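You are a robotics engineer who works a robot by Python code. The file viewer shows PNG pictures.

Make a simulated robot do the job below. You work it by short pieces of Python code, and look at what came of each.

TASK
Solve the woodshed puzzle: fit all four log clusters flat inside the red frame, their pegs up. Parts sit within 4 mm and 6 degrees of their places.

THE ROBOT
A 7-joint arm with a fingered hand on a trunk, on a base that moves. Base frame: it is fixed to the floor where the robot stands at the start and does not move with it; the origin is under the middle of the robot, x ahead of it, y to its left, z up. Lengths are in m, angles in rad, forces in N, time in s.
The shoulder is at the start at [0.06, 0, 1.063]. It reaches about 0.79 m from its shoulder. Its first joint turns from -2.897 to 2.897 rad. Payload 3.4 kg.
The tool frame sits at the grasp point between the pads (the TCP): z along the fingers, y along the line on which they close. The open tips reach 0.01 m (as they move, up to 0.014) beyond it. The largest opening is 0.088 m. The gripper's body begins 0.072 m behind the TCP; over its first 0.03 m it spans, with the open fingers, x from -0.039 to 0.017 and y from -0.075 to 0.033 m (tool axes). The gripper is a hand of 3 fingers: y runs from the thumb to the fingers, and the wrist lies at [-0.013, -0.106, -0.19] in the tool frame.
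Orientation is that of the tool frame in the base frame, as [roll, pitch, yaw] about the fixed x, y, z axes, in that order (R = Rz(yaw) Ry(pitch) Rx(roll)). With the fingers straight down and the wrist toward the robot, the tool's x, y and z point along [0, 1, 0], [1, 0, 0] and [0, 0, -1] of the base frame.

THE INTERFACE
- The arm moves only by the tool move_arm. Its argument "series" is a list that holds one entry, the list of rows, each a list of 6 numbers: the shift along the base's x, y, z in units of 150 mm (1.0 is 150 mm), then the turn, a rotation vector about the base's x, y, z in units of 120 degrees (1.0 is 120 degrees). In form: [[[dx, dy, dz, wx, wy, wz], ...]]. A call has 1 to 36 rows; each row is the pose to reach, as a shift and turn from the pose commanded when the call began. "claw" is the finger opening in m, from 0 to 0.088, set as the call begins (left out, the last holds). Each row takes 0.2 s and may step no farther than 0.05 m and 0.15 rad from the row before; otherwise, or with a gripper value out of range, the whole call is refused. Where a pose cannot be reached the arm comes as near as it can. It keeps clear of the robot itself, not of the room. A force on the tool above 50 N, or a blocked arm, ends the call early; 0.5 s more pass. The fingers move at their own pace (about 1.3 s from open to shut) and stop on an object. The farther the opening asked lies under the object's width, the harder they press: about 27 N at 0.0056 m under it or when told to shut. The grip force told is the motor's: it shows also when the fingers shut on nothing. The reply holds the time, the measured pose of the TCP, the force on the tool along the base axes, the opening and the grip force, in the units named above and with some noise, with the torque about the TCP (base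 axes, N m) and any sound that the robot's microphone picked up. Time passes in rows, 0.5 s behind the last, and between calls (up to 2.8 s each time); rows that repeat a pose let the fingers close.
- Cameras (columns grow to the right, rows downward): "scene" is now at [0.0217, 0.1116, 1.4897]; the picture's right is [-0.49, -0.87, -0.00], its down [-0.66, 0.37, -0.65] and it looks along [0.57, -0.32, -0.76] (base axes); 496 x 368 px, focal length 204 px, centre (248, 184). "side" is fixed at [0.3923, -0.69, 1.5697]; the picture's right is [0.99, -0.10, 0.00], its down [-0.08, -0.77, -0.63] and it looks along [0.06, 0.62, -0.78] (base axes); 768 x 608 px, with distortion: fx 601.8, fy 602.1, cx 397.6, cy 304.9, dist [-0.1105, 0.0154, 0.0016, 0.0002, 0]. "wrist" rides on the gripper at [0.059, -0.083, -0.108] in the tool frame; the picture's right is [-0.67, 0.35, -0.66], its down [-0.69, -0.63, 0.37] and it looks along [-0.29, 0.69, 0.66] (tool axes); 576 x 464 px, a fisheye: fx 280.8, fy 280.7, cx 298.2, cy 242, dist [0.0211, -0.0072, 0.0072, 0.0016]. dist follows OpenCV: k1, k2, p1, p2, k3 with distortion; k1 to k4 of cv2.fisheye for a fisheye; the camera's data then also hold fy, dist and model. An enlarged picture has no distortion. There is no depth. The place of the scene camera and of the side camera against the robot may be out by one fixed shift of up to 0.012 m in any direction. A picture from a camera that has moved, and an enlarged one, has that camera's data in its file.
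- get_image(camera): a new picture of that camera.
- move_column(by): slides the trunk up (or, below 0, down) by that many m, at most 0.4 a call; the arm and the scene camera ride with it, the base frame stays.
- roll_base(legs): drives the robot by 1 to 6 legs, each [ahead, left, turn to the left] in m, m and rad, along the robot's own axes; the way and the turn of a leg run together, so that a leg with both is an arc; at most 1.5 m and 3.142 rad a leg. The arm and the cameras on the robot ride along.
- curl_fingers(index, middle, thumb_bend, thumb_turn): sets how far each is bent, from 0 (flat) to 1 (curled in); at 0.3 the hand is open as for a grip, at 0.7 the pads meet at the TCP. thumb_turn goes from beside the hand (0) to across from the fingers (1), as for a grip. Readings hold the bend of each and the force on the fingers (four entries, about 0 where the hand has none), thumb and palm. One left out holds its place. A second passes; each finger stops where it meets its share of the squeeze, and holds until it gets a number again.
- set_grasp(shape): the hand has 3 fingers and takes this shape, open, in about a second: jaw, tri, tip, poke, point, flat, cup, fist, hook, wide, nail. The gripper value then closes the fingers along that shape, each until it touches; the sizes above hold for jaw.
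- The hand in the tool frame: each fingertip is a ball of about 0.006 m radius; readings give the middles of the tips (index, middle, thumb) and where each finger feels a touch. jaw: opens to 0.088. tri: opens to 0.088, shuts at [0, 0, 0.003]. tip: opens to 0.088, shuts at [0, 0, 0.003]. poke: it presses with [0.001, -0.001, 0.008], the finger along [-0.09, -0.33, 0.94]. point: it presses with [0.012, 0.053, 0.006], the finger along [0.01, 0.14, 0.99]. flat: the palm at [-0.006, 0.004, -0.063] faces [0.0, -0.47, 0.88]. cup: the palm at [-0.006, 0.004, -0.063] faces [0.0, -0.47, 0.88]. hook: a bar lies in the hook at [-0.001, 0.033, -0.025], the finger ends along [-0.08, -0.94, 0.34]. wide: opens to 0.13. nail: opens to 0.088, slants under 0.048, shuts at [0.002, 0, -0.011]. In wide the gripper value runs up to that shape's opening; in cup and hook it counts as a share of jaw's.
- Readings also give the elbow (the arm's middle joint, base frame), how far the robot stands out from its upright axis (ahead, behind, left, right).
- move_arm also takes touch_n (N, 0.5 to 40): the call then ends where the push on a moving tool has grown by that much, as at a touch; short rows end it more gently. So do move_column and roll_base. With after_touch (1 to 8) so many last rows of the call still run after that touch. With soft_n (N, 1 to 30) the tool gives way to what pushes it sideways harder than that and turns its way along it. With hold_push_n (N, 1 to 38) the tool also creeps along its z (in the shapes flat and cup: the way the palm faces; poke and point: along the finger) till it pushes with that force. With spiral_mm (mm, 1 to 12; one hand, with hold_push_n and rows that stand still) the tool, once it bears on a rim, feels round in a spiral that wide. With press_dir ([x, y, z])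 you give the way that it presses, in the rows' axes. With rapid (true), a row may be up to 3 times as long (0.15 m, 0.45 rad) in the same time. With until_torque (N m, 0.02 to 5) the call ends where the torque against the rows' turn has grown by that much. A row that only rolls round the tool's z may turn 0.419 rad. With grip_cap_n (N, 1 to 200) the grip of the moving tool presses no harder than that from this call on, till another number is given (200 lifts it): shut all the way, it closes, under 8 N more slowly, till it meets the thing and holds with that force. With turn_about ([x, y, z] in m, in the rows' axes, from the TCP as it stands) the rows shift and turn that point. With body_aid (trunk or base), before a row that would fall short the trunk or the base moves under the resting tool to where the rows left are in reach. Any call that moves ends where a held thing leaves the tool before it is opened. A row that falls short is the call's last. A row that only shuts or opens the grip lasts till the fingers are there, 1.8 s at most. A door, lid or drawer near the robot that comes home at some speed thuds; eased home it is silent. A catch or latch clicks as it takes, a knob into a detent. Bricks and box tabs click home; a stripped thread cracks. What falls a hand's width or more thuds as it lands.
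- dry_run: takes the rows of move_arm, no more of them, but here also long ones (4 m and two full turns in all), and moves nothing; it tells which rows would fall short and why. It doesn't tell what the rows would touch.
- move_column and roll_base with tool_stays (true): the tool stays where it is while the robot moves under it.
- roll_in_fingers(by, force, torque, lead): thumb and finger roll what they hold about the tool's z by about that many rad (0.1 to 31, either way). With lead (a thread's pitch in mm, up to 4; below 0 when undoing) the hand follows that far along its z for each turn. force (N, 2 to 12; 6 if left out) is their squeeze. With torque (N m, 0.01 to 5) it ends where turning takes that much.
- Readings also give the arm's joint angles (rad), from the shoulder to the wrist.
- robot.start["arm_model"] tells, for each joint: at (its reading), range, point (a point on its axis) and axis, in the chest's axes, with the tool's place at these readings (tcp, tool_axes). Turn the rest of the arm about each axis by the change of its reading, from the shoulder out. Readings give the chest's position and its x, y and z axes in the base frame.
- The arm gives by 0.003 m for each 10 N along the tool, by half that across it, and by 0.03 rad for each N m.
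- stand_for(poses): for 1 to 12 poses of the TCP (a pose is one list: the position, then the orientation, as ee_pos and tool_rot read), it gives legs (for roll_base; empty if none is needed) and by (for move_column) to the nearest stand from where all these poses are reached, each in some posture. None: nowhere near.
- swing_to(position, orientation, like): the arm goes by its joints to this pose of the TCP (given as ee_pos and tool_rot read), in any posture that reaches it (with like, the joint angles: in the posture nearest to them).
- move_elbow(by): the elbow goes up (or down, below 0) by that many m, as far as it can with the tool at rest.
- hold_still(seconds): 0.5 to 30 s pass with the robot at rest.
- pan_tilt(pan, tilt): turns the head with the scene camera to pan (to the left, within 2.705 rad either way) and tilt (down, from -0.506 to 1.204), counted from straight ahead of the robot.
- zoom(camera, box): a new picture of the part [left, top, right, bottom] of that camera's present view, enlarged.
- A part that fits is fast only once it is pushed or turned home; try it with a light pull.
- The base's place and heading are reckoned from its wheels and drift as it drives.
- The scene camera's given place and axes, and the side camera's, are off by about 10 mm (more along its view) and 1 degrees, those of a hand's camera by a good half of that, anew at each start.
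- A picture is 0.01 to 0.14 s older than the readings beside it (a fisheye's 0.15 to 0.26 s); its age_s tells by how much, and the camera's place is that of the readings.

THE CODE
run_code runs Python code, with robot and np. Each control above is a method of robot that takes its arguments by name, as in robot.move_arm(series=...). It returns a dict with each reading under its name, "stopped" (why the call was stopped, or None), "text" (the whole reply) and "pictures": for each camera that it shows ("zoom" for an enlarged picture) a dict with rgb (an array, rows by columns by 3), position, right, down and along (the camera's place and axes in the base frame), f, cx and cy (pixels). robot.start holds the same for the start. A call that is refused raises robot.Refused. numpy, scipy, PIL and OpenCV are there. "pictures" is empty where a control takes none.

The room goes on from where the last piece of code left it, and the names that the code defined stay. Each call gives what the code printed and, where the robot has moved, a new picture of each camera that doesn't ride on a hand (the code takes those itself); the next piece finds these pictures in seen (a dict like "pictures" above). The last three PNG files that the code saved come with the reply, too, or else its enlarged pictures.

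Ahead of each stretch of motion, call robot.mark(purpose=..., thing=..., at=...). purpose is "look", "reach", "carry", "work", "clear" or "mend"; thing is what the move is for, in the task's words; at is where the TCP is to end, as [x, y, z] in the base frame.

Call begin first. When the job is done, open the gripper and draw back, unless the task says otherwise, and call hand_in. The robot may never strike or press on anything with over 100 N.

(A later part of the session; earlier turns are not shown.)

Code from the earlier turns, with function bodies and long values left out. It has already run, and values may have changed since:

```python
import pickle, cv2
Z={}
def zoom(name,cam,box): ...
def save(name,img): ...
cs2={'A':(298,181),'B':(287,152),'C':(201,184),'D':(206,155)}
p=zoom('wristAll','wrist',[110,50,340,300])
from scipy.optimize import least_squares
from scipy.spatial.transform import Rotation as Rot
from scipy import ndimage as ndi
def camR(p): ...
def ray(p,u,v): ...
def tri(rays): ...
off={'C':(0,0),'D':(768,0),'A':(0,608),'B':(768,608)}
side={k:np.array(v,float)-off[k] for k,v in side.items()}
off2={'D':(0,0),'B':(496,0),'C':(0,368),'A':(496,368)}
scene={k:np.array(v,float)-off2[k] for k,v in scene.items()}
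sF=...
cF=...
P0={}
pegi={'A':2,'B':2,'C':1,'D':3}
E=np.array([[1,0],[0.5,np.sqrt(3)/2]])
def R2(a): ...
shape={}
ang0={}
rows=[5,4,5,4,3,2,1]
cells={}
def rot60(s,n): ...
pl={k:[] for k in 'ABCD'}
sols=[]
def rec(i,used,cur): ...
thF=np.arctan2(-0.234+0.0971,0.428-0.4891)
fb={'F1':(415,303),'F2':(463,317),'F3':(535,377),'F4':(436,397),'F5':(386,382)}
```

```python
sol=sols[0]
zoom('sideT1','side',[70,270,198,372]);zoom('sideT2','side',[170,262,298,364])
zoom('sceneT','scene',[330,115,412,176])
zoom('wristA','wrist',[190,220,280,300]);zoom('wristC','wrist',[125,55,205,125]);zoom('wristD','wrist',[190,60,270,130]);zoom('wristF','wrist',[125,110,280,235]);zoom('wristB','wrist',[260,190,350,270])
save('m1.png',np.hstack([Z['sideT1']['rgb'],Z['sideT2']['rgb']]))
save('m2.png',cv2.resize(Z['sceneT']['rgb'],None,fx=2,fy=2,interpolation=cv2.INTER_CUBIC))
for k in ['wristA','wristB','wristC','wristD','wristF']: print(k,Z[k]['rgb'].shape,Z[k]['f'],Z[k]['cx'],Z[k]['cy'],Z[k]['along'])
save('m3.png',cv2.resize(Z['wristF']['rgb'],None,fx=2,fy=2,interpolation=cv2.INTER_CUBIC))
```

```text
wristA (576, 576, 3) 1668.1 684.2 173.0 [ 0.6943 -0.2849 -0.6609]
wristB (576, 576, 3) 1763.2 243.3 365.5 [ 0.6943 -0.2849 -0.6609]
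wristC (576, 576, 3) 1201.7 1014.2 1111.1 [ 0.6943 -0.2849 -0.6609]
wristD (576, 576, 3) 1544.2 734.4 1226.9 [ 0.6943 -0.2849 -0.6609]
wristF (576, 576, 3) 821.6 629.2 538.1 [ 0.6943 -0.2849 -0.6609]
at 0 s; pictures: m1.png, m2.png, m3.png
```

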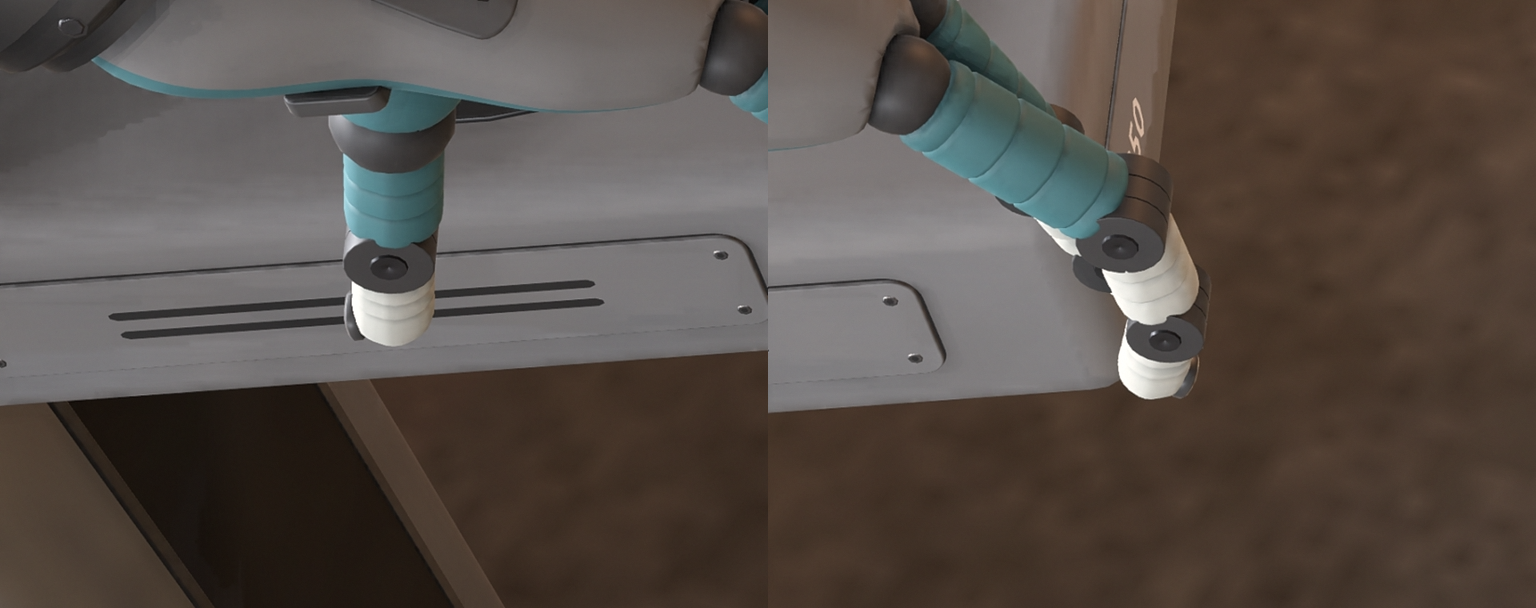

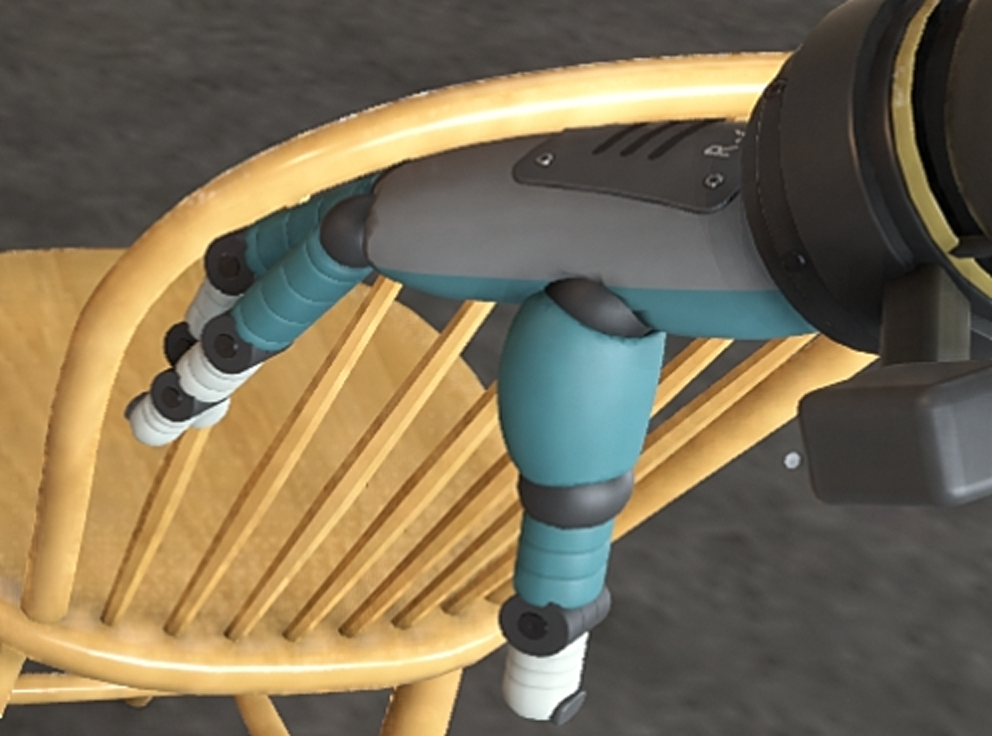

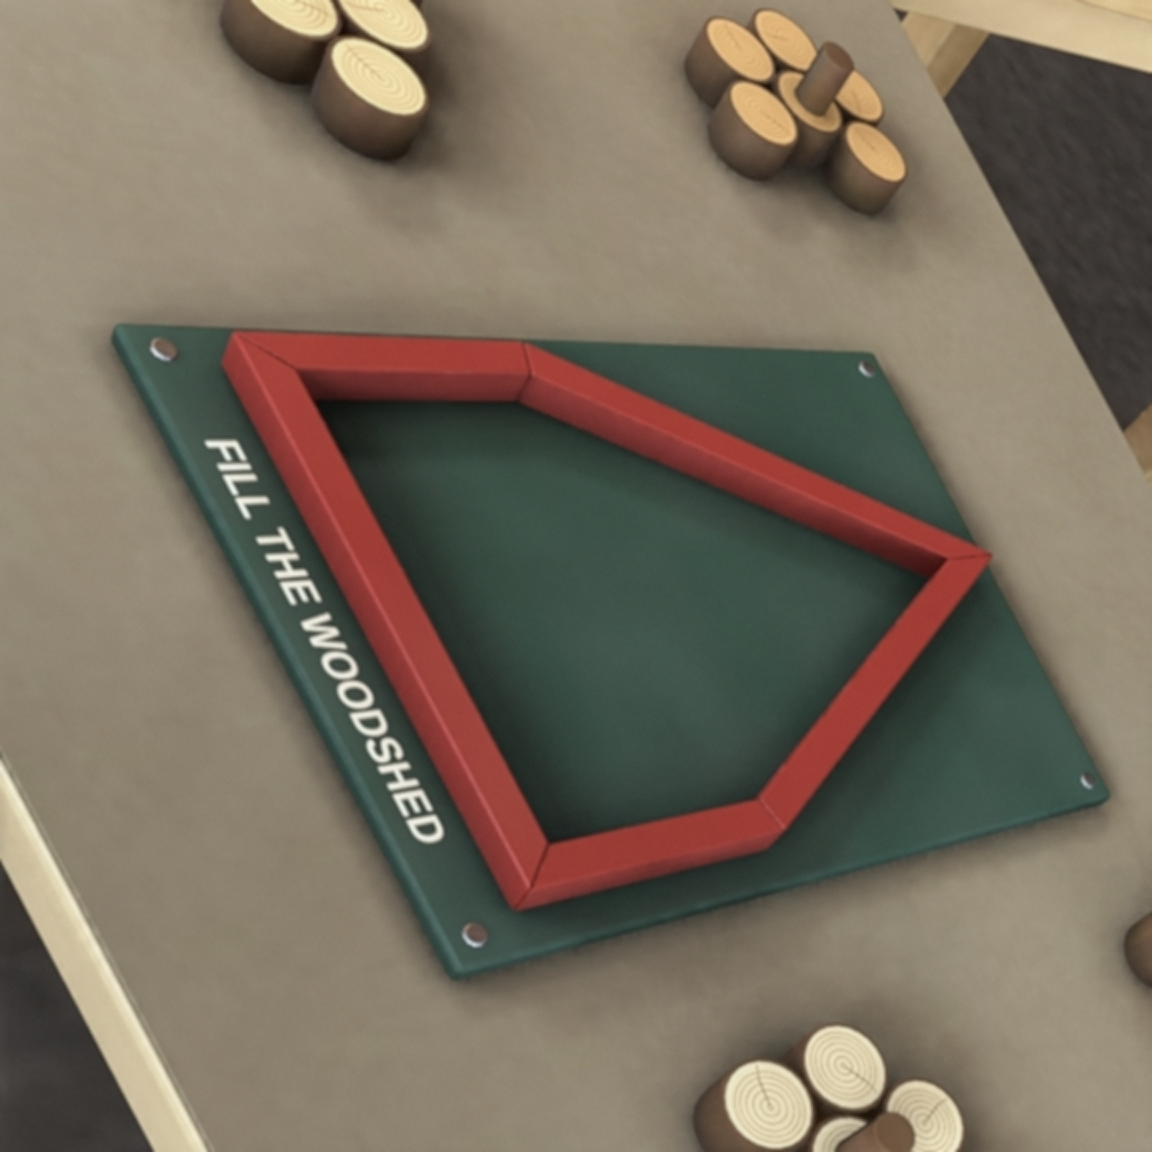

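```python
def toolR(rot): return Rot.from_euler('xyz',rot).as_matrix()
st=robot.start
for k,p in Z.items():
    p['cam']='side' if k.startswith('side') else 'scene' if k.startswith('scene') else 'wrist'
    p['tp']=np.array(st['ee_pos']);p['tR']=toolR(st['tool_rot']);p['shot']='s0'
M=dict(d=0.03,zt=0.833,hp=0.023,fx=0.4585,fy=-0.1655,fa=thF,w=0.075,he=0.071,ha=0.198,t=0.0115,zf=0.833,zb=0.819,zs=0.820,sx=0.09,sy0=-0.02,sy1=0.226)
for k in 'ABCD':
    M[k+'x'],M[k+'y']=P0[k][pegi[k],:2];M[k+'a']=ang0[k]
for c in ['side','scene','wrist']:
    for i in range(6): M[c+str(i)]=0.
def campose(p,M):
    c=p['cam'];R=camR(p);o=np.array(p['position'],float)
    dt=np.array([M[c+str(i)] for i in range(3)]);dr=np.array([M[c+str(i)] for i in range(3,6)])
    o=o+R@dt;R=R@Rot.from_rotvec(dr).as_matrix()
    s=p.get('shot')
    if c!='side' and (c+s+'0') in M:
        e=np.array([M[c+s+str(i)] for i in range(6)]);Q=Rot.from_rotvec(e[3:]).as_matrix()
        o=o+e[:3];R=Q@R
    return o,R
def proj(p,X,M):
    o,R=campose(p,M);q=(np.atleast_2d(X)-o)@R
    return np.c_[q[:,0]/q[:,2]*p['f']+p['cx'],q[:,1]/q[:,2]*p['f']+p['cy']]
def rayM(p,u,v,M):
    o,R=campose(p,M);d=R@np.array([(u-p['cx'])/p['f'],(v-p['cy'])/p['f'],1.]);return o,d/np.linalg.norm(d)
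def onz(p,u,v,z,M):
    o,d=rayM(p,u,v,M);return o+d*(z-o[2])/d[2]
def F2W(M,x,y,z): return np.r_[R2(M['fa'])@np.array([x,y])+[M['fx'],M['fy']],z]
def feat(f,M):
    if f[0]=='log':
        k=f[1];s=shape[k[0]][f[2]]@E*M['d'];return np.r_[R2(M[k+'a'])@s+[M[k+'x'],M[k+'y']],M['zt']]
    if f[0]=='peg': k=f[1];return np.array([M[k+'x'],M[k+'y'],M['zt']+M['hp']])
    if f[0] in('in','inb'):
        x,y=[(-M['w'],0),(-M['w'],M['he']),(0,M['ha']),(M['w'],M['he']),(M['w'],0)][f[1]]
        return F2W(M,x,y,M['zf'] if f[0]=='in' else M['zb'])
    if f[0] in('out','outb'):
        t=M['t'];x,y=[(-M['w']-t,-t),(-M['w']-t,M['he']+t*0.268),(0,M['ha']+2*t),(M['w']+t,M['he']+t*0.268),(M['w']+t,-t)][f[1]]
        return F2W(M,x,y,M['zf'] if f[0]=='out' else M['zb'])
    if f[0]=='scr':
        x,y=[(-M['sx'],M['sy0']),(-M['sx'],M['sy1']),(M['sx'],M['sy1']),(M['sx'],M['sy0'])][f[1]]
        return F2W(M,x,y,M['zs'])
    if f[0]=='pt': return np.array(f[1])
OB=[]
def ob(pn,f,uv,s=1.): OB.append((pn,f,np.array(uv,float),s))
for k in 'ABCD':
    for i in range(6):
        ob('side'+k,('log',k,i),side[k][i],3 if i==pegi[k] else 1);ob('scene'+k,('log',k,i),scene[k][i],2 if i==pegi[k] else 1)
    ob('side'+k,('peg',k),side[k][6],2);ob('scene'+k,('peg',k),scene[k][6],1.5)
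fl=[('in',0),('in',1),('in',2),('in',3),('in',4),('out',0),('out',1),('out',2),('out',4),('scr',0),('scr',1),('scr',2),('scr',3)]
for f,a,b in zip(fl,sF,cF): ob('sideF',f,a,1.2);ob('sceneF',f,b,1)
for pn,f,uv in [('sideF1',('in',0),(406,319)),('sideF1',('inb',0),(405,349)),('sideF1',('in',1),(661,382)),('sideF1',('inb',1),(657,413)),('sideF1',('out',0),(381,279)),('sideF1',('out',1),(682,355)),('sideF1',('scr',0),(338,286)),
 ('sideF3',('in',2),(1138-768,293)),('sideF3',('out',2),(1229-768,319)),('sideF3',('scr',1),(1284-768,73)),
 ('sideF5',('in',4),(403,902-608)),('sideF5',('out',4),(341,926-608)),('sideF5',('outb',4),(341,953-608)),('sideF5',('in',3),(676,980-608)),('sideF5',('outb',3),(675,1050-608)),('sideF5',('scr',3),(287,953-608))]: ob(pn,f,uv,1.5)
for f,uv in [(('in',0),(297,371)),(('in',1),(530,373)),(('inb',1),(519,403)),(('in',2),(946,559)),(('in',3),(760,798)),(('in',4),(549,843)),(('out',0),(234,333)),(('out',1),(526,342)),(('out',2),(991,553)),(('out',3),(783,829)),(('scr',0),(164,348)),(('scr',1),(868,368)),(('scr',2),(1089,779)),(('scr',3),(476,934))]: ob('wristF',f,np.array(uv)/2,1)
PRI={}
for c,a,b in [('side',0.012,0.017),('scene',0.012,0.017),('wrist',0.005,0.009)]:
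    for i in range(6): PRI[c+str(i)]=(0,a if i<3 else b)
def solve(keys=None,verbose=True):
    keys=keys or list(M)
    def res(x):
        m=dict(M);m.update(zip(keys,x));r=[]
        cp={}
        for pn,f,uv,s in OB:
            p=Z[pn]
            if pn not in cp: cp[pn]=campose(p,m)
            o,R=cp[pn];q=(feat(f,m)-o)@R
            r+= [(q[0]/q[2]*p['f']+p['cx']-uv[0])/s,(q[1]/q[2]*p['f']+p['cy']-uv[1])/s]
        r+=[(m[k]-a)/b for k,(a,b) in PRI.items()]
        return np.array(r)
    o=least_squares(res,[M[k] for k in keys],x_scale=0.001,loss='soft_l1',f_scale=2)
    M.update(zip(keys,o.x));r=res(o.x)
    sd=np.sqrt(np.diag(np.linalg.pinv(o.jac.T@o.jac)))
    if verbose:
        print('rms',np.sqrt(np.mean(r**2)));print(', '.join(f'{k}={M[k]:.4f}({s*1000:.1f})' for k,s in zip(keys,sd) if not (k[:6] in('wrists','scenes'))))
        for i,(pn,f,uv,s) in enumerate(OB):
            if np.hypot(*r[2*i:2*i+2])>3: print(pn,f,r[2*i:2*i+2]*s)
    return r
# fingertips
tp=np.array(st['ee_pos']);tR=toolR(st['tool_rot']);tips=[tp+tR@np.array(t) for t in st['fingertips']]
r=solve()
for pn in ['sideT1','sideT2','sceneT']: print(pn,proj(Z[pn],np.array(tips),M))
```

```text
rms 0.8639977915305488
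d=0.0297(0.5), zt=0.8284(9.6), hp=0.0228(0.5), fx=0.4463(6.7), fy=-0.1483(5.5), fa=-1.9856(7.0), w=0.0742(1.3), he=0.0705(1.2), ha=0.1990(3.4), t=0.0113(0.2), zf=0.8297(9.6), zb=0.8170(9.8), zs=0.8168(9.8), sx=0.0897(1.5), sy0=-0.0244(0.5), sy1=0.2239(3.8), Ax=0.4071(6.2), Ay=-0.3359(5.1), Aa=0.7094(7.7), Bx=0.5996(8.8), By=-0.4039(6.0), Ba=0.2445(7.9), Cx=0.6050(9.1), Cy=0.0349(7.6), Ca=0.6857(8.3), Dx=0.7615(11.3), Dy=-0.0670(7.2), Da=0.9669(8.8), side0=-0.0041(7.2), side1=-0.0073(5.8), side2=-0.0005(8.9), side3=0.0080(2.5), side4=-0.0077(4.9), side5=-0.0042(5.5), scene0=-0.0031(6.9), scene1=0.0150(5.7), scene2=-0.0002(7.3), scene3=-0.0050(2.3), scene4=-0.0027(4.9), scene5=-0.0010(5.3), wrist0=0.0026(4.7), wrist1=0.0002(4.4), wrist2=0.0015(4.5), wrist3=-0.0037(5.3), wrist4=0.0068(4.1), wrist5=-0.0012(5.2)
sideA ('log', 'A', 0) [-0.3844 -3.4616]
sideA ('log', 'A', 4) [-2.3101  3.3424]
sideB ('log', 'B', 5) [-0.106   3.8112]
sideT1 [[965.8363 275.2811]
 [966.2351 342.7979]
 [370.793  338.3863]]
sideT2 [[ 377.8279  322.217 ]
 [ 378.2441  392.6807]
 [-243.1876  388.0766]]
sceneT [[ 81.9865 218.1599]
 [103.1088 207.077 ]
 [277.9963 354.0097]]
at 0 s; pictures: none, as the robot has not moved
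```

```python
def fitcirc(p,X,r0,M,win=0.25,n=72,Rm=None,dbg=None,minfrac=0.45,tol=0.0003):
    g=p['rgb'].astype(float)@np.array([0.45,0.45,0.1]);Rm=np.eye(3) if Rm is None else Rm
    c=np.zeros(2);th=np.linspace(0,2*np.pi,n,endpoint=False);U=np.c_[np.cos(th),np.sin(th)]
    rng=np.random.default_rng(0)
    for it,w in enumerate([win,0.1]):
        rs=np.linspace(1-w,1+w,61)*r0
        L=c+U[:,None,:]*rs[None,:,None]
        uv=proj(p,X+L.reshape(-1,2)@Rm[:,:2].T,M)
        I=ndi.map_coordinates(g,[uv[:,1]-0.5,uv[:,0]-0.5],order=1,cval=np.nan).reshape(n,-1)
        sig=max(1,0.00022/(rs[1]-rs[0]))
        G=-ndi.gaussian_filter1d(I,sig,axis=1,order=1);G=np.nan_to_num(G)
        j=G.argmax(1);gm=G.max(1);ok=(gm>0.3*np.percentile(gm,80))&(j>0)&(j<60)
        if ok.sum()<8: return None
        Q=L[np.arange(n),j][ok]
        best=None
        for _ in range(150):
            a=Q[rng.choice(len(Q),3,replace=False)]
            try: s=np.linalg.solve(np.c_[2*a,np.ones(3)],(a**2).sum(1))
            except: continue
            rr=np.sqrt(max(s[2]+s[0]**2+s[1]**2,0))
            if abs(rr/r0-1)>0.08: continue
            inl=np.abs(np.linalg.norm(Q-s[:2],axis=1)-rr)<tol
            if best is None or inl.sum()>best.sum(): best=inl
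        if best is None or best.sum()<6: return None
        a=Q[best];s=np.linalg.lstsq(np.c_[2*a,np.ones(len(a))],(a**2).sum(1),rcond=None)[0]
        c=s[:2];rr=np.sqrt(s[2]+c@c);r0=rr
    fr=best.sum()/n
    if fr<minfrac: return None
    Xc=X+Rm[:,:2]@c
    if dbg is not None:
        for q in proj(p,X+a@Rm[:,:2].T,M): cv2.circle(dbg,(int(q[0]),int(q[1])),1,(0,0,255),-1)
    return proj(p,Xc,M)[0],rr,fr,Xc
def addlogs(pn,k,sig=0.7,dbg=None,**kw):
    global OB
    OB=[o for o in OB if not(o[0]==pn and o[1][0]=='log' and o[1][1]==k)];out=[]
    for i in range(6):
        X=feat(('log',k,i),M);r=fitcirc(Z[pn],X,0.0132,M,dbg=dbg,**kw)
        if r is not None: ob(pn,('log',k,i),r[0],sig*(1 if r[2]>0.75 else 2));out.append((i,round(r[1]*1000,2),round(r[2],2),np.round((r[3]-X)[:2]*1000,1).tolist()))
    print(pn,k,[(a,float(b),float(c),d) for a,b,c,d in out])
for k in 'ABCD':
    for c in ['side','scene','wrist']: addlogs(c+k,k)
ob('sideT2',('pt',tips[1]),(387,368),8);ob('sideT1',('pt',tips[2]),(393,315),8);ob('sceneT',('pt',tips[0]),(77,210),3);ob('sceneT',('pt',tips[2]),(269,345),3)
r=solve()
```

```text
sideA A [(0, 13.07, 0.94, [0.4, -0.2]), (1, 13.07, 1.0, [0.2, -0.3]), (2, 13.07, 0.82, [0.2, -0.1]), (3, 13.07, 1.0, [0.1, -0.2]), (4, 13.07, 1.0, [0.1, 0.0]), (5, 13.07, 1.0, [-0.1, 0.1])]
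sceneA A [(0, 13.15, 1.0, [0.1, -0.4]), (1, 13.14, 0.97, [-0.0, -0.5]), (2, 13.11, 0.82, [-0.0, -0.3]), (3, 13.13, 0.82, [-0.2, -0.4]), (4, 13.13, 0.82, [-0.2, -0.2]), (5, 13.12, 0.99, [-0.3, -0.1])]
wristA A [(0, 13.11, 1.0, [0.1, -0.5]), (1, 13.11, 1.0, [-0.1, -0.6]), (2, 13.12, 0.82, [-0.1, -0.4]), (3, 13.11, 0.82, [-0.2, -0.5]), (4, 13.12, 1.0, [-0.2, -0.4]), (5, 13.12, 1.0, [-0.4, -0.3])]
sideB B [(0, 13.05, 1.0, [0.4, -0.2]), (1, 13.06, 1.0, [0.1, -0.8]), (2, 13.06, 0.82, [0.0, -0.4]), (3, 13.06, 1.0, [-0.0, 0.1]), (4, 13.06, 1.0, [-0.3, -0.1]), (5, 13.06, 1.0, [-0.4, 0.3])]
sceneB B [(0, 13.16, 0.93, [0.2, -0.6]), (1, 13.1, 0.9, [-0.2, -1.2]), (2, 13.16, 0.76, [-0.1, -0.9]), (3, 13.2, 0.94, [-0.1, -0.4]), (4, 13.1, 0.89, [-0.6, -0.6]), (5, 13.12, 0.97, [-0.6, -0.1])]
wristB B [(0, 13.15, 1.0, [-0.0, -0.8]), (1, 13.09, 0.75, [-0.4, -1.4]), (2, 13.13, 0.82, [-0.4, -1.0]), (3, 13.14, 1.0, [-0.4, -0.6]), (4, 13.15, 0.69, [-0.8, -0.8]), (5, 13.13, 1.0, [-0.8, -0.4])]
sideC C [(0, 13.05, 0.78, [0.2, -0.6]), (1, 13.06, 0.82, [0.1, -0.3]), (2, 13.05, 1.0, [-0.1, -0.4]), (3, 13.06, 1.0, [0.1, -0.1]), (4, 13.05, 1.0, [-0.1, -0.2]), (5, 13.06, 1.0, [-0.0, 0.1])]
sceneC C [(0, 13.12, 1.0, [0.0, 0.2]), (1, 13.13, 0.82, [-0.1, 0.2]), (2, 13.08, 0.79, [-0.2, 0.2]), (3, 13.15, 0.99, [-0.1, 0.4]), (4, 13.14, 0.97, [-0.2, 0.3]), (5, 13.13, 1.0, [-0.2, 0.5])]
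wristC C [(0, 13.14, 1.0, [0.3, 0.3]), (1, 13.18, 0.82, [0.1, 0.4]), (2, 13.14, 1.0, [-0.0, 0.2]), (3, 13.21, 1.0, [0.2, 0.6]), (4, 13.22, 1.0, [0.0, 0.5]), (5, 13.2, 1.0, [0.0, 0.6])]
sideD D [(0, 13.05, 1.0, [0.3, -0.2]), (1, 13.05, 0.82, [0.2, -0.3]), (2, 13.04, 1.0, [0.3, 0.1]), (3, 13.05, 0.82, [0.2, -0.0]), (4, 13.04, 1.0, [0.0, -0.1]), (5, 13.04, 1.0, [0.0, 0.1])]
sceneD D [(0, 13.19, 0.99, [0.6, 0.1]), (1, 13.14, 0.97, [0.5, -0.0]), (2, 13.18, 0.93, [0.6, 0.3]), (3, 13.13, 0.68, [0.3, 0.2]), (4, 13.14, 0.76, [0.2, 0.0]), (5, 13.1, 0.97, [0.2, 0.2])]
wristD D [(0, 13.16, 1.0, [0.5, 0.3]), (1, 13.13, 0.86, [0.3, 0.2]), (2, 13.22, 0.99, [0.5, 0.6]), (3, 13.2, 0.82, [0.3, 0.4]), (4, 13.17, 0.6, [0.0, 0.3]), (5, 13.17, 1.0, [0.1, 0.4])]
rms 0.4161915867819501
d=0.0299(0.3), zt=0.8219(3.1), hp=0.0231(0.4), fx=0.4453(2.8), fy=-0.1473(2.4), fa=-1.9850(6.4), w=0.0751(0.7), he=0.0713(0.7), ha=0.2012(2.0), t=0.0114(0.2), zf=0.8233(3.1), zb=0.8105(3.2), zs=0.8103(3.2), sx=0.0908(0.9), sy0=-0.0247(0.3), sy1=0.2264(2.2), Ax=0.4060(2.2), Ay=-0.3374(1.7), Aa=0.7056(6.6), Bx=0.6003(4.0), By=-0.4064(2.9), Ba=0.2308(6.7), Cx=0.6060(4.8), Cy=0.0385(4.2), Ca=0.6818(6.8), Dx=0.7645(5.9), Dy=-0.0644(4.3), Da=0.9629(7.0), side0=-0.0052(3.3), side1=-0.0015(1.6), side2=-0.0058(5.8), side3=0.0112(1.4), side4=-0.0077(4.3), side5=-0.0049(5.0), scene0=-0.0033(4.0), scene1=0.0179(1.9), scene2=-0.0062(5.2), scene3=-0.0069(1.5), scene4=-0.0034(4.3), scene5=-0.0015(4.9), wrist0=0.0002(1.1), wrist1=0.0041(1.1), wrist2=0.0003(1.6), wrist3=-0.0028(4.3), wrist4=0.0064(2.6), wrist5=-0.0016(4.2)
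at 0 s; pictures: none, as the robot has not moved
```

```python
place={k:(n,cells[c]) for k,n,c,t in sol}
def target(k,M):
    n,(x,y)=place[k];y0=M['w']-2*M['d']
    return F2W(M,x*M['d'],y0+y*M['d'],0)[:2],M['fa']+n*np.pi/3
def wrap(a): return (a+np.pi)%(2*np.pi)-np.pi
def Rh(psi): return Rot.from_euler('xyz',[np.pi,0,np.pi/2+psi]).as_matrix()
for k in 'ABCD': print(k,M[k+'x'],M[k+'y'],target(k,M),np.degrees(wrap(target(k,M)[1]-M[k+'a'])))
am=st['arm_model'];q0=np.array(am['at']);JP=np.array(am['point']);JA=np.array(am['axis']);JA/=np.linalg.norm(JA,axis=1)[:,None];JR=np.array(am['range'])
T0=np.array(am['tcp']);TA=np.array(am['tool_axes']).T
def fk(q,chest):
    R=np.eye(3);t=np.array(chest,float);pts=[];axs=[]
    for i in range(7):
        pts.append(R@JP[i]+t);axs.append(R@JA[i])
        Q=Rot.from_rotvec(JA[i]*(q[i]-q0[i])).as_matrix();t=t+R@(JP[i]-Q@JP[i]);R=R@Q
    return R@T0+t,R@TA,np.array(pts),np.array(axs)
def ik(p,R,q,chest,it=80,center=0.02):
    q=np.array(q,float);mid=JR.mean(1);hw=(JR[:,1]-JR[:,0])/2
    for _ in range(it):
        x,Q,pts,axs=fk(q,chest);e=np.r_[p-x,0.3*Rot.from_matrix(R@Q.T).as_rotvec()]
        J=np.vstack([np.cross(axs,x-pts).T,0.3*axs.T]);Ji=J.T@np.linalg.inv(J@J.T+1e-4*np.eye(6))
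        dq=Ji@e+(np.eye(7)-Ji@J)@(-center*((q-mid)/hw)**3*5)*(1 if _<it-15 else 0)
        dq*=min(1,0.3/np.abs(dq).max());q=np.clip(q+dq,JR[:,0],JR[:,1])
    return q,np.linalg.norm(e)
chest=np.array(st['chest position'])
def rowsto(p0,psi0,wps):
    return [[*((np.array(p)-p0)/0.15),0,0,(psi-psi0)/np.radians(120)] for p,psi in wps]
p_cmd=np.array(st['ee_pos']);
print(robot.dry_run(series=[rowsto(p_cmd,0,[((0.6,-0.406,0.9),0)])])['text'])
tc=[(404,209),(655,264),(255,517)]
ps=st['pictures']['side']
for uv in tc:
    K=np.array([[ps['f'],0,ps['cx']],[0,ps['fy'],ps['cy']],[0,0,1]]);n=cv2.undistortPoints(np.array([[uv]],float),K,ps['dist'])[0,0]
    p=Z['sideA'];print(onz(p,n[0]*p['f']+p['cx'],n[1]*p['f']+p['cy'],0.804,M))
for k in 'ABCD':
  for nm,xy in [('pick',(M[k+'x'],M[k+'y'])),('place',target(k,M)[0])]:
    out={}
    for sg in (1,-1):
        q,e=ik(np.r_[xy,0.85],Rh(0),q0,chest)
        for a in range(0,200,15):
            q,e=ik(np.r_[xy,0.85],Rh(np.radians(sg*a)),q,chest,it=40)
            out[sg*a]=(e<1e-3,np.min(np.minimum(q-JR[:,0],JR[:,1]-q)))
    print(k,nm,[(a,round(float(m),2)) for a,(o,m) in sorted(out.items()) if o])
```

```text
A 0.4059516222527945 -0.3374337782129923 (array([ 0.5839, -0.1919]), np.float64(-1.9850112073182098)) -154.15973077045052
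B 0.6003367133654438 -0.40643265292047215 (array([ 0.477 , -0.1776]), np.float64(0.10938389507498547)) -6.9568020629074026
C 0.6059655807078805 0.03849857998596611 (array([ 0.5244, -0.1984]), np.float64(0.10938389507498547)) -32.79546671755431
D 0.7644887541151113 -0.06443928742861449 (array([ 0.5011, -0.1229]), np.float64(-1.9850112073182098)) -168.90154426264218
would fall short: row 1 (row 1: the arm is stretched; short by 0.039 m and 0.0 rad; no clear posture reaches the last pose from here; it does with the base 0.071 m ahead and -0.071 to the left; it does with the tool turned by [-0.367, -0.367, 0.0] rad about the base axes; with body_aid the robot looks for a place from which the rows are in reach)
fingertips at the last pose, as now bent (base frame): [[0.65, -0.4, 0.898], [0.651, -0.414, 0.897], [0.551, -0.405, 0.899]]
[0.4767 0.1784 0.804 ]
[ 0.912  -0.0061  0.804 ]
[ 0.2242 -0.3982  0.804 ]
A pick [(-180, 0.08), (-165, 0.19), (-150, 0.28), (-135, 0.34), (-120, 0.4), (-105, 0.44), (-90, 0.47), (-75, 0.49), (-60, 0.5), (-45, 0.48), (-30, 0.18), (-15, 0.42), (0, 0.38), (15, 0.26), (30, 0.2), (45, 0.14), (60, 0.08), (75, 0.02)]
A place [(-105, 0.11), (-90, 0.2), (-75, 0.26), (-60, 0.3), (-45, 0.32), (-30, 0.33), (-15, 0.33), (0, 0.28), (15, 0.19), (30, 0.12), (45, 0.05)]
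B pick []
B place [(-165, 0.04), (-150, 0.11), (-135, 0.2), (-120, 0.29), (-105, 0.35), (-90, 0.4), (-75, 0.44), (-60, 0.47), (-45, 0.49), (-30, 0.45), (0, 0.2), (15, 0.49), (30, 0.33), (45, 0.26), (60, 0.21), (75, 0.17), (90, 0.12), (105, 0.07), (120, 0.03), (135, 0.01), (150, 0.0)]
C pick [(-90, 0.67), (-75, 0.79), (-60, 0.83), (-45, 0.89), (-30, 1.0), (-15, 0.94), (0, 0.92), (15, 0.96), (30, 1.04), (45, 1.17), (60, 1.08), (75, 0.95), (90, 0.63)]
C place [(-150, 0.03), (-135, 0.14), (-120, 0.23), (-105, 0.3), (-90, 0.35), (-75, 0.39), (-60, 0.41), (-45, 0.43), (-30, 0.43), (-15, 0.46), (0, 0.45), (15, 0.29), (30, 0.22), (45, 0.16), (60, 0.11), (75, 0.04)]
D pick []
D place [(-150, 0.06), (-135, 0.14), (-120, 0.24), (-105, 0.3), (-90, 0.36), (-75, 0.4), (-60, 0.44), (-45, 0.47), (-30, 0.49), (-15, 0.11), (15, 0.33), (30, 0.41), (45, 0.28), (60, 0.23), (75, 0.18), (90, 0.13), (105, 0.08), (120, 0.03), (135, 0.0)]
at 0 s; pictures: scene, side
```

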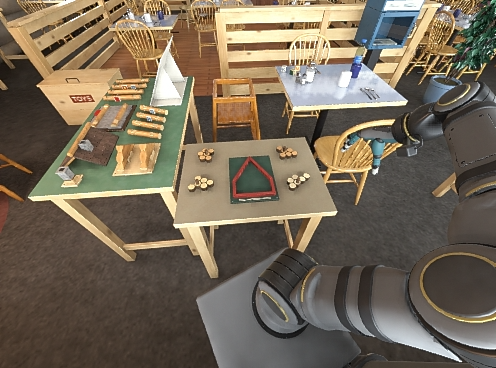

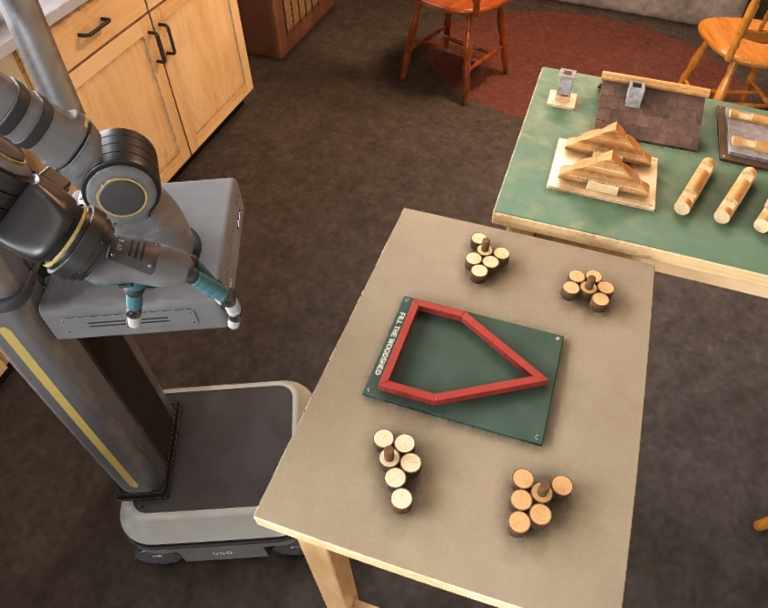

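```python
for nm,cam,box in [('sideR','side',[20,160,420,600]),('sceneR','scene',[160,190,400,368])]:
    p=zoom(nm,cam,box);p['cam']=cam;p['shot']='s0';print(p['rgb'].shape)
save('m1.png',cv2.resize(Z['sideR']['rgb'],None,fx=2,fy=2,interpolation=cv2.INTER_CUBIC))
save('m2.png',cv2.resize(Z['sceneR']['rgb'],None,fx=2,fy=2,interpolation=cv2.INTER_CUBIC))
def pose(p,psi): return [*map(float,p),float(np.pi),0.,float(wrap(np.pi/2+psi))]
turn={k:wrap(target(k,M)[1]-M[k+'a']) for k in 'ABCD'}
ps0={'A':40,'B':-40,'C':0,'D':35}
L=[]
for k in 'ABCD':
    a=np.radians(ps0[k]);L+=[pose((M[k+'x'],M[k+'y'],0.84),a),pose((*target(k,M)[0],0.85),a+turn[k])]
print(robot.stand_for(poses=L))
```

```text
(608, 768, 3)
(368, 496, 3)
{'stopped': None, 'text': 'legs: [[0.15, -0.075, 0.0]]\nby: -0.2', 'legs': [[0.15, -0.075, 0.0]], 'by': -0.2, 'pictures': {}}
at 0 s; pictures: scene, side, m1.png, m2.png
```

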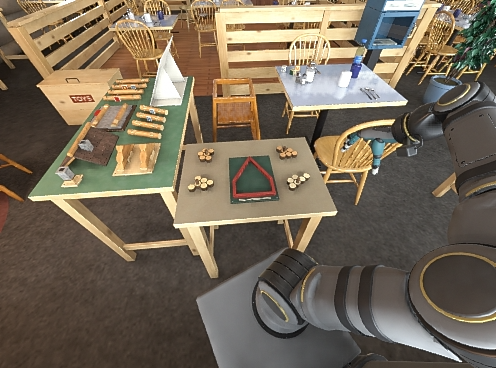

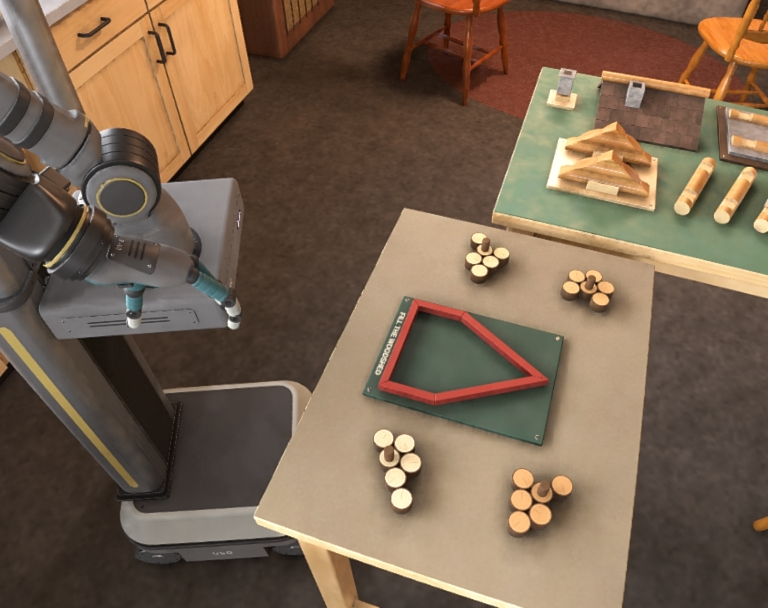

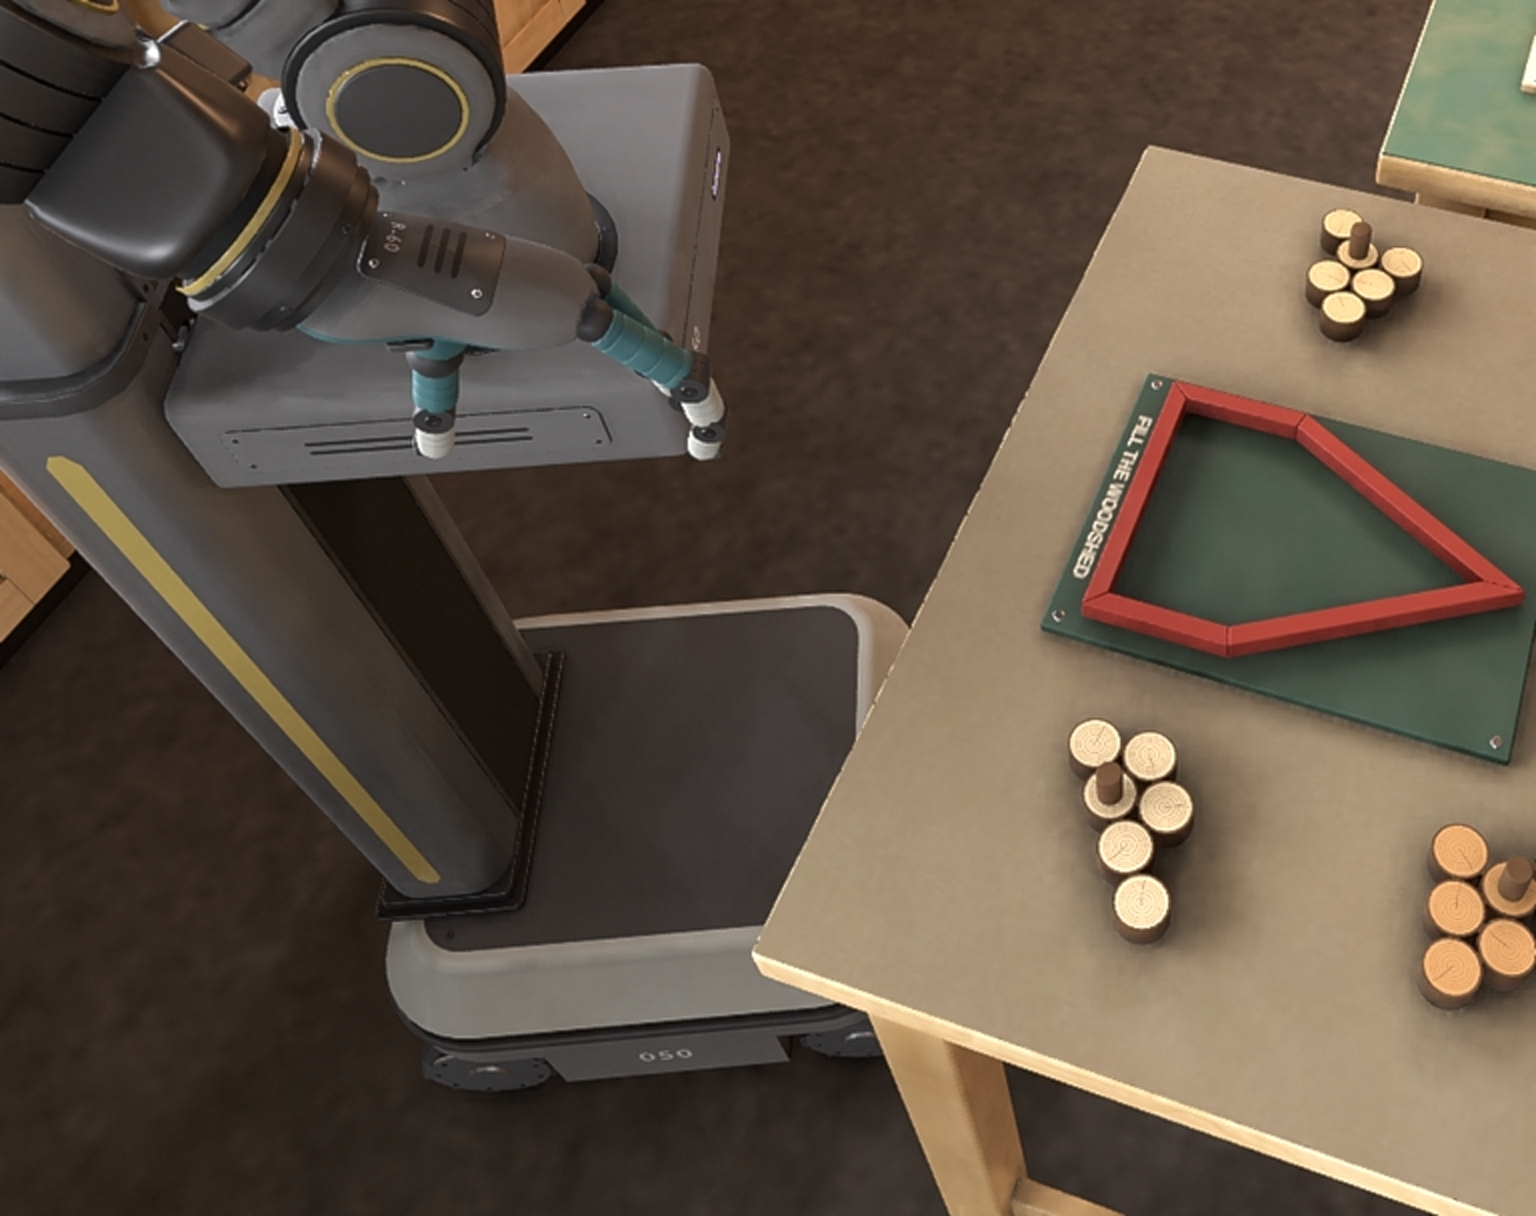

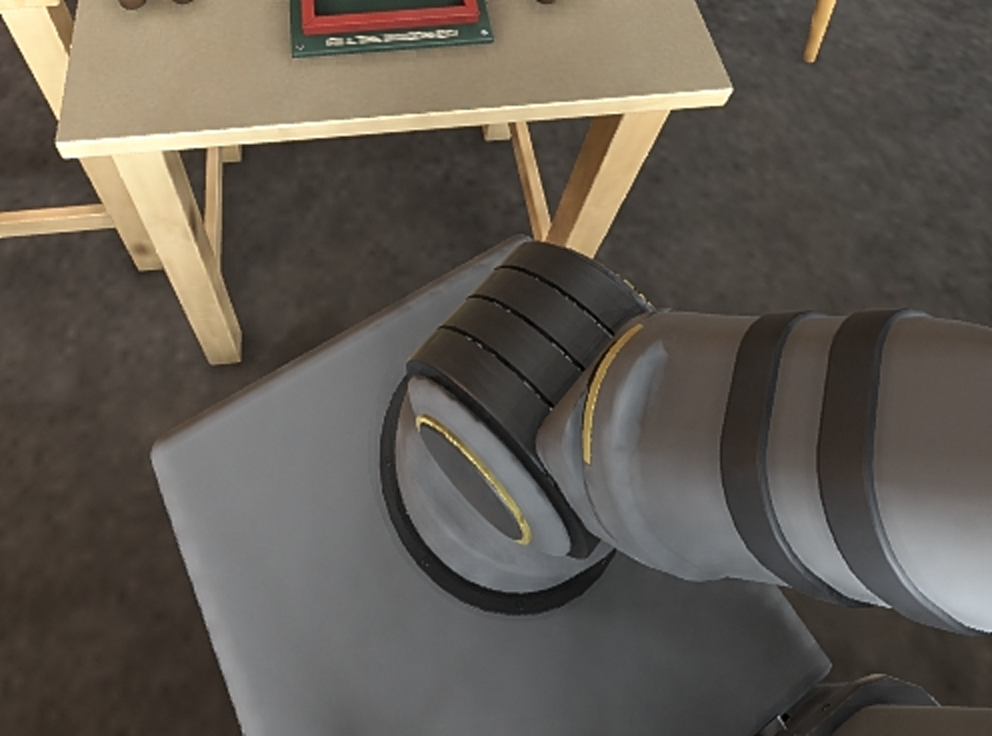

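```python
S=Z['sideR'];C=Z['sceneR']
print('platform FL',tri([rayM(S,704/2,68/2,M),rayM(C,154/2,447/2,M)]))
zp=tri([rayM(S,704/2,68/2,M),rayM(C,154/2,447/2,M)])[0][2]
print('plat FR',onz(C,520/2,236/2,zp,M),'plat BR',onz(C,830/2,665/2,zp,M),onz(S,165/2,405/2,zp,M))
for z in (0.72,0.76,0.8): print('bottom BR',onz(S,218/2,487/2,z,M))
n=np.array([np.cos(M['fa']+np.pi/2),np.sin(M['fa']+np.pi/2)]);t=np.array([-n[1],n[0]])
def nt(X): return np.array([X[:2]@n,X[:2]@t,X[2]])
print('table corners',nt(tri([rayM(S,1149/2,146/2,M),rayM(C,56/2,142/2,M)])[0]),nt(tri([rayM(S,753/2,950/2,M),rayM(C,733/2,89/2,M)])[0]))
print('left leg foot',nt(onz(C,210/2,365/2,0,M)),nt(onz(C,241/2,361/2,0,M)))
def onn(p,u,v,nn):
    o,d=rayM(p,u,v,M);return nt(o+d*(nn-o[:2]@n)/(d[:2]@n))
for nn in (0.38,0.40,0.42):
    print(nn,'L leg',onn(C,112/2,157/2,nn),onn(C,163/2,153/2,nn),onn(C,210/2,365/2,nn),onn(C,241/2,361/2,nn),'R leg',onn(C,623/2,114/2,nn),onn(C,670/2,111/2,nn),onn(C,565/2,245/2,nn))
for z in (0.15,0.2,0.25): print('base',z,onz(S,860/2,594/2,z,M),onz(S,387/2,975/2,z,M),onz(S,460/2,1037/2,z,M),onz(S,908/2,630/2,z,M))
for k in 'ABCD': print(k,nt(feat(('peg',k),M)),nt(np.r_[target(k,M)[0],0]))
```

```text
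platform FL (array([0.1716, 0.1816, 0.8986]), [np.float64(0.00012222952156120792), np.float64(0.00012222952156122624)])
plat FR [ 0.1728 -0.0952  0.8986] plat BR [-0.1028 -0.0996  0.8986] [-0.106  -0.0911  0.8986]
bottom BR [-0.1782 -0.0103  0.72  ]
bottom BR [-0.1518 -0.0422  0.76  ]
bottom BR [-0.1253 -0.0741  0.8   ]
table corners [0.3632 0.3616 0.8   ] [ 0.3615 -0.272   0.8002]
left leg foot [0.3922 0.3352 0.    ] [ 0.3938  0.2841 -0.    ]
0.38 L leg [0.38   0.3277 0.7347] [0.38   0.278  0.7343] [0.38   0.3291 0.0416] [0.38   0.2788 0.0468] R leg [ 0.38   -0.186   0.7368] [ 0.38   -0.2356  0.735 ] [ 0.38   -0.1864  0.4065]
0.4 L leg [0.4    0.3377 0.6993] [0.4    0.2857 0.6989] [ 0.4     0.3392 -0.0266] [ 0.4     0.2865 -0.0212] R leg [ 0.4    -0.2003  0.7014] [ 0.4    -0.2522  0.6996] [ 0.4    -0.2007  0.3555]
0.42 L leg [0.42   0.3478 0.6639] [0.42   0.2934 0.6635] [ 0.42    0.3493 -0.0949] [ 0.42    0.2942 -0.0892] R leg [ 0.42   -0.2146  0.6661] [ 0.42   -0.2688  0.6642] [ 0.42   -0.215   0.3046]
base 0.15 [0.1743 0.2326 0.15  ] [-0.2467 -0.1367  0.15  ] [-0.1705 -0.1986  0.15  ] [0.2257 0.183  0.15  ]
base 0.2 [0.1817 0.2002 0.2   ] [-0.2245 -0.1562  0.2   ] [-0.1509 -0.2159  0.2   ] [0.2313 0.1523 0.2   ]
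base 0.25 [0.1892 0.1678 0.25  ] [-0.2022 -0.1757  0.25  ] [-0.1314 -0.2332  0.25  ] [0.237  0.1216 0.25  ]
A [ 0.5074 -0.1455  0.8451] [0.6117 0.0593 0.    ]
B [ 0.7131 -0.1304  0.8451] [0.5082 0.0294 0.    ]
C [0.5392 0.2791 0.8451] [0.56   0.0294 0.    ]
D [0.7258 0.2487 0.8451] [0.5082 0.0892 0.    ]
at 0 s; pictures: none, as the robot has not moved
```

```python
hd=M['fa']+np.pi/2
def ikb(p,psi,q,base,dz=0,**kw):
    bx,by,bh=base;Rb=Rot.from_rotvec([0,0,bh]).as_matrix()
    return ik(Rb.T@(np.array(p)-[bx,by,0]),Rh(psi-bh),q,[0,0,1.063+dz],**kw)
for bn,bt in [(0.105,0.05)]:
  b=(*(bn*n+bt*t),hd);print(b)
  for k in 'ABCD':
    for nm,xy in [('pick',(M[k+'x'],M[k+'y'])),('place',target(k,M)[0])]:
      out={}
      for sg in (1,-1):
        q,e=ikb(np.r_[xy,0.85],hd,q0,b,it=150)
        for a in range(0,200,15):
            q,e=ikb(np.r_[xy,0.85],hd+np.radians(sg*a),q,b,it=50)
            out[sg*a]=(e<1e-3,np.min(np.minimum(q-JR[:,0],JR[:,1]-q)))
            if a==0: qq=q
      print(k,nm,qq,[(a,round(float(m),2)) for a,(o,m) in sorted(out.items()) if o])
```

```text
(np.float64(0.11624398854924543), np.float64(0.003512139826785922), np.float64(-0.41421488052331323))
A pick [-1.5019 -0.6428 -2.162   2.2338 -0.4998  0.072  -0.3967] [(-195, 0.14), (-180, 0.15), (-165, 0.19), (-150, 0.25), (-135, 0.33), (-120, 0.42), (-105, 0.51), (-90, 0.44), (-75, 0.34), (-60, 0.27), (-45, 0.22), (-30, 0.22), (-15, 0.17), (0, 0.33), (15, 0.43), (30, 0.41), (45, 0.36), (60, 0.31), (75, 0.27), (90, 0.23), (105, 0.2), (120, 0.18), (135, 0.17), (150, 0.18), (165, 0.16), (180, 0.03)]
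A place [-2.084  -0.962  -1.9465  2.125   1.183  -0.6685 -1.7574] [(-150, 0.0), (-135, 0.06), (-120, 0.13), (-105, 0.17), (-90, 0.23), (-75, 0.31), (-60, 0.39), (-45, 0.43), (-30, 0.46), (-15, 0.45), (0, 0.44), (15, 0.48), (30, 0.18)]
B pick [-2.0538 -1.2351 -2.0216  1.3981 -1.304   0.5801  0.264 ] [(-105, 0.0), (-90, 0.12), (-75, 0.2), (-60, 0.24), (-45, 0.27), (-30, 0.28), (-15, 0.27), (0, 0.23), (15, 0.16), (30, 0.09), (45, 0.01)]
B place [-1.7299 -0.6473 -1.8692  2.5393  0.9146 -0.4687 -1.4015] [(-195, 0.19), (-180, 0.22), (-165, 0.23), (-150, 0.24), (-135, 0.26), (-120, 0.31), (-105, 0.38), (-90, 0.44), (-75, 0.32), (-60, 0.21), (-45, 0.12), (-30, 0.05), (-15, 0.02), (0, 0.03), (15, 0.07), (30, 0.15), (45, 0.25), (60, 0.37), (75, 0.42), (90, 0.36), (105, 0.32), (120, 0.28), (135, 0.26), (150, 0.25), (165, 0.24), (180, 0.25), (195, 0.24)]
C pick [ 1.5177 -0.8168  2.079   2.1066  1.1732  0.2144 -0.216 ] [(-150, 0.04), (-135, 0.07), (-120, 0.1), (-105, 0.13), (-90, 0.17), (-75, 0.22), (-60, 0.27), (-45, 0.32), (-30, 0.36), (-15, 0.43), (0, 0.46), (30, 0.41), (45, 0.44), (60, 0.5), (75, 0.46), (90, 0.41), (105, 0.36), (120, 0.31), (135, 0.25), (150, 0.17), (165, 0.09), (180, 0.03), (195, 0.0)]
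C place [-1.8783 -0.811  -1.9281  2.3349  1.0867 -0.545  -1.6437] [(-195, 0.09), (-180, 0.12), (-165, 0.12), (-150, 0.13), (-135, 0.17), (-120, 0.23), (-105, 0.31), (-90, 0.41), (-75, 0.47), (-60, 0.43), (-45, 0.33), (-30, 0.26), (-15, 0.22), (0, 0.23), (15, 0.28), (30, 0.32), (45, 0.46), (60, 0.44), (75, 0.33), (90, 0.28), (105, 0.23), (120, 0.2), (135, 0.17), (150, 0.15), (165, 0.15), (180, 0.16), (195, 0.13)]
D pick [-0.6949  0.942  -0.4661  1.3403  0.2085  0.3324  0.3433] [(-60, 0.42), (-45, 0.81), (-30, 0.91), (-15, 1.01), (0, 1.12), (15, 1.18), (30, 1.16), (45, 1.07), (60, 0.95), (75, 0.76)]
D place [-0.0982  0.1951  0.0136  2.5422  0.2848 -0.2493 -0.1887] [(-195, 0.4), (-180, 0.35), (-165, 0.33), (-150, 0.36), (-135, 0.41), (-120, 0.5), (-105, 0.62), (-90, 0.53), (-75, 0.41), (-60, 0.29), (-45, 0.19), (-30, 0.1), (-15, 0.04), (0, 0.02), (15, 0.04), (30, 0.1), (45, 0.19), (60, 0.3), (75, 0.41), (90, 0.54), (105, 0.65), (120, 0.58), (135, 0.47), (150, 0.39), (165, 0.34), (180, 0.33), (195, 0.35)]
at 0 s; pictures: none, as the robot has not moved
```

```python
sh=np.array([0.115,0,0])
def seq(k,ps,zlo=0.837):
    a=np.radians(ps);P=np.array([M[k+'x'],M[k+'y'],0]);T=np.r_[target(k,M)[0],0];up=np.array([0,0,1.])
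    return [(P+up*0.89,a),(P+up*zlo,a),(P+up*0.88,a),((P+T)/2+up*0.89,a+turn[k]/2),(T+up*0.88,a+turn[k]),(T+up*0.843,a+turn[k]),(T+up*0.90,a+turn[k])]
for hs in [dict(A=50,B=-60,C=-15,D=45),dict(A=60,B=-50,C=-30,D=35),dict(A=35,B=-70,C=0,D=55)]:
    w=[]
    for k in 'ABCD': w+=seq(k,hs[k])
    w=[(p-sh,a) for p,a in w]
    for part in (w[:21],w[:14]+w[21:]):
        try: print(hs,robot.dry_run(series=[rowsto(p_cmd,0,part)])['text'])
        except robot.Refused as e: print('ref',e)
```

```text
{'A': 50, 'B': -60, 'C': -15, 'D': 45} every row is in reach
fingertips at the last pose, as now bent (base frame): [[0.447, -0.231, 0.898], [0.437, -0.241, 0.897], [0.376, -0.161, 0.899]]
{'A': 50, 'B': -60, 'C': -15, 'D': 45} every row is in reach
fingertips at the last pose, as now bent (base frame): [[0.363, -0.166, 0.898], [0.351, -0.159, 0.897], [0.415, -0.081, 0.899]]
{'A': 60, 'B': -50, 'C': -30, 'D': 35} every row is in reach
fingertips at the last pose, as now bent (base frame): [[0.437, -0.239, 0.898], [0.425, -0.246, 0.897], [0.387, -0.153, 0.899]]
{'A': 60, 'B': -50, 'C': -30, 'D': 35} every row is in reach
fingertips at the last pose, as now bent (base frame): [[0.356, -0.161, 0.898], [0.345, -0.152, 0.897], [0.421, -0.086, 0.899]]
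{'A': 35, 'B': -70, 'C': 0, 'D': 55} every row is in reach
fingertips at the last pose, as now bent (base frame): [[0.454, -0.22, 0.898], [0.447, -0.232, 0.897], [0.368, -0.171, 0.899]]
{'A': 35, 'B': -70, 'C': 0, 'D': 55} every row is in reach
fingertips at the last pose, as now bent (base frame): [[0.371, -0.169, 0.898], [0.358, -0.164, 0.897], [0.407, -0.077, 0.899]]
at 0 s; pictures: scene, side
```

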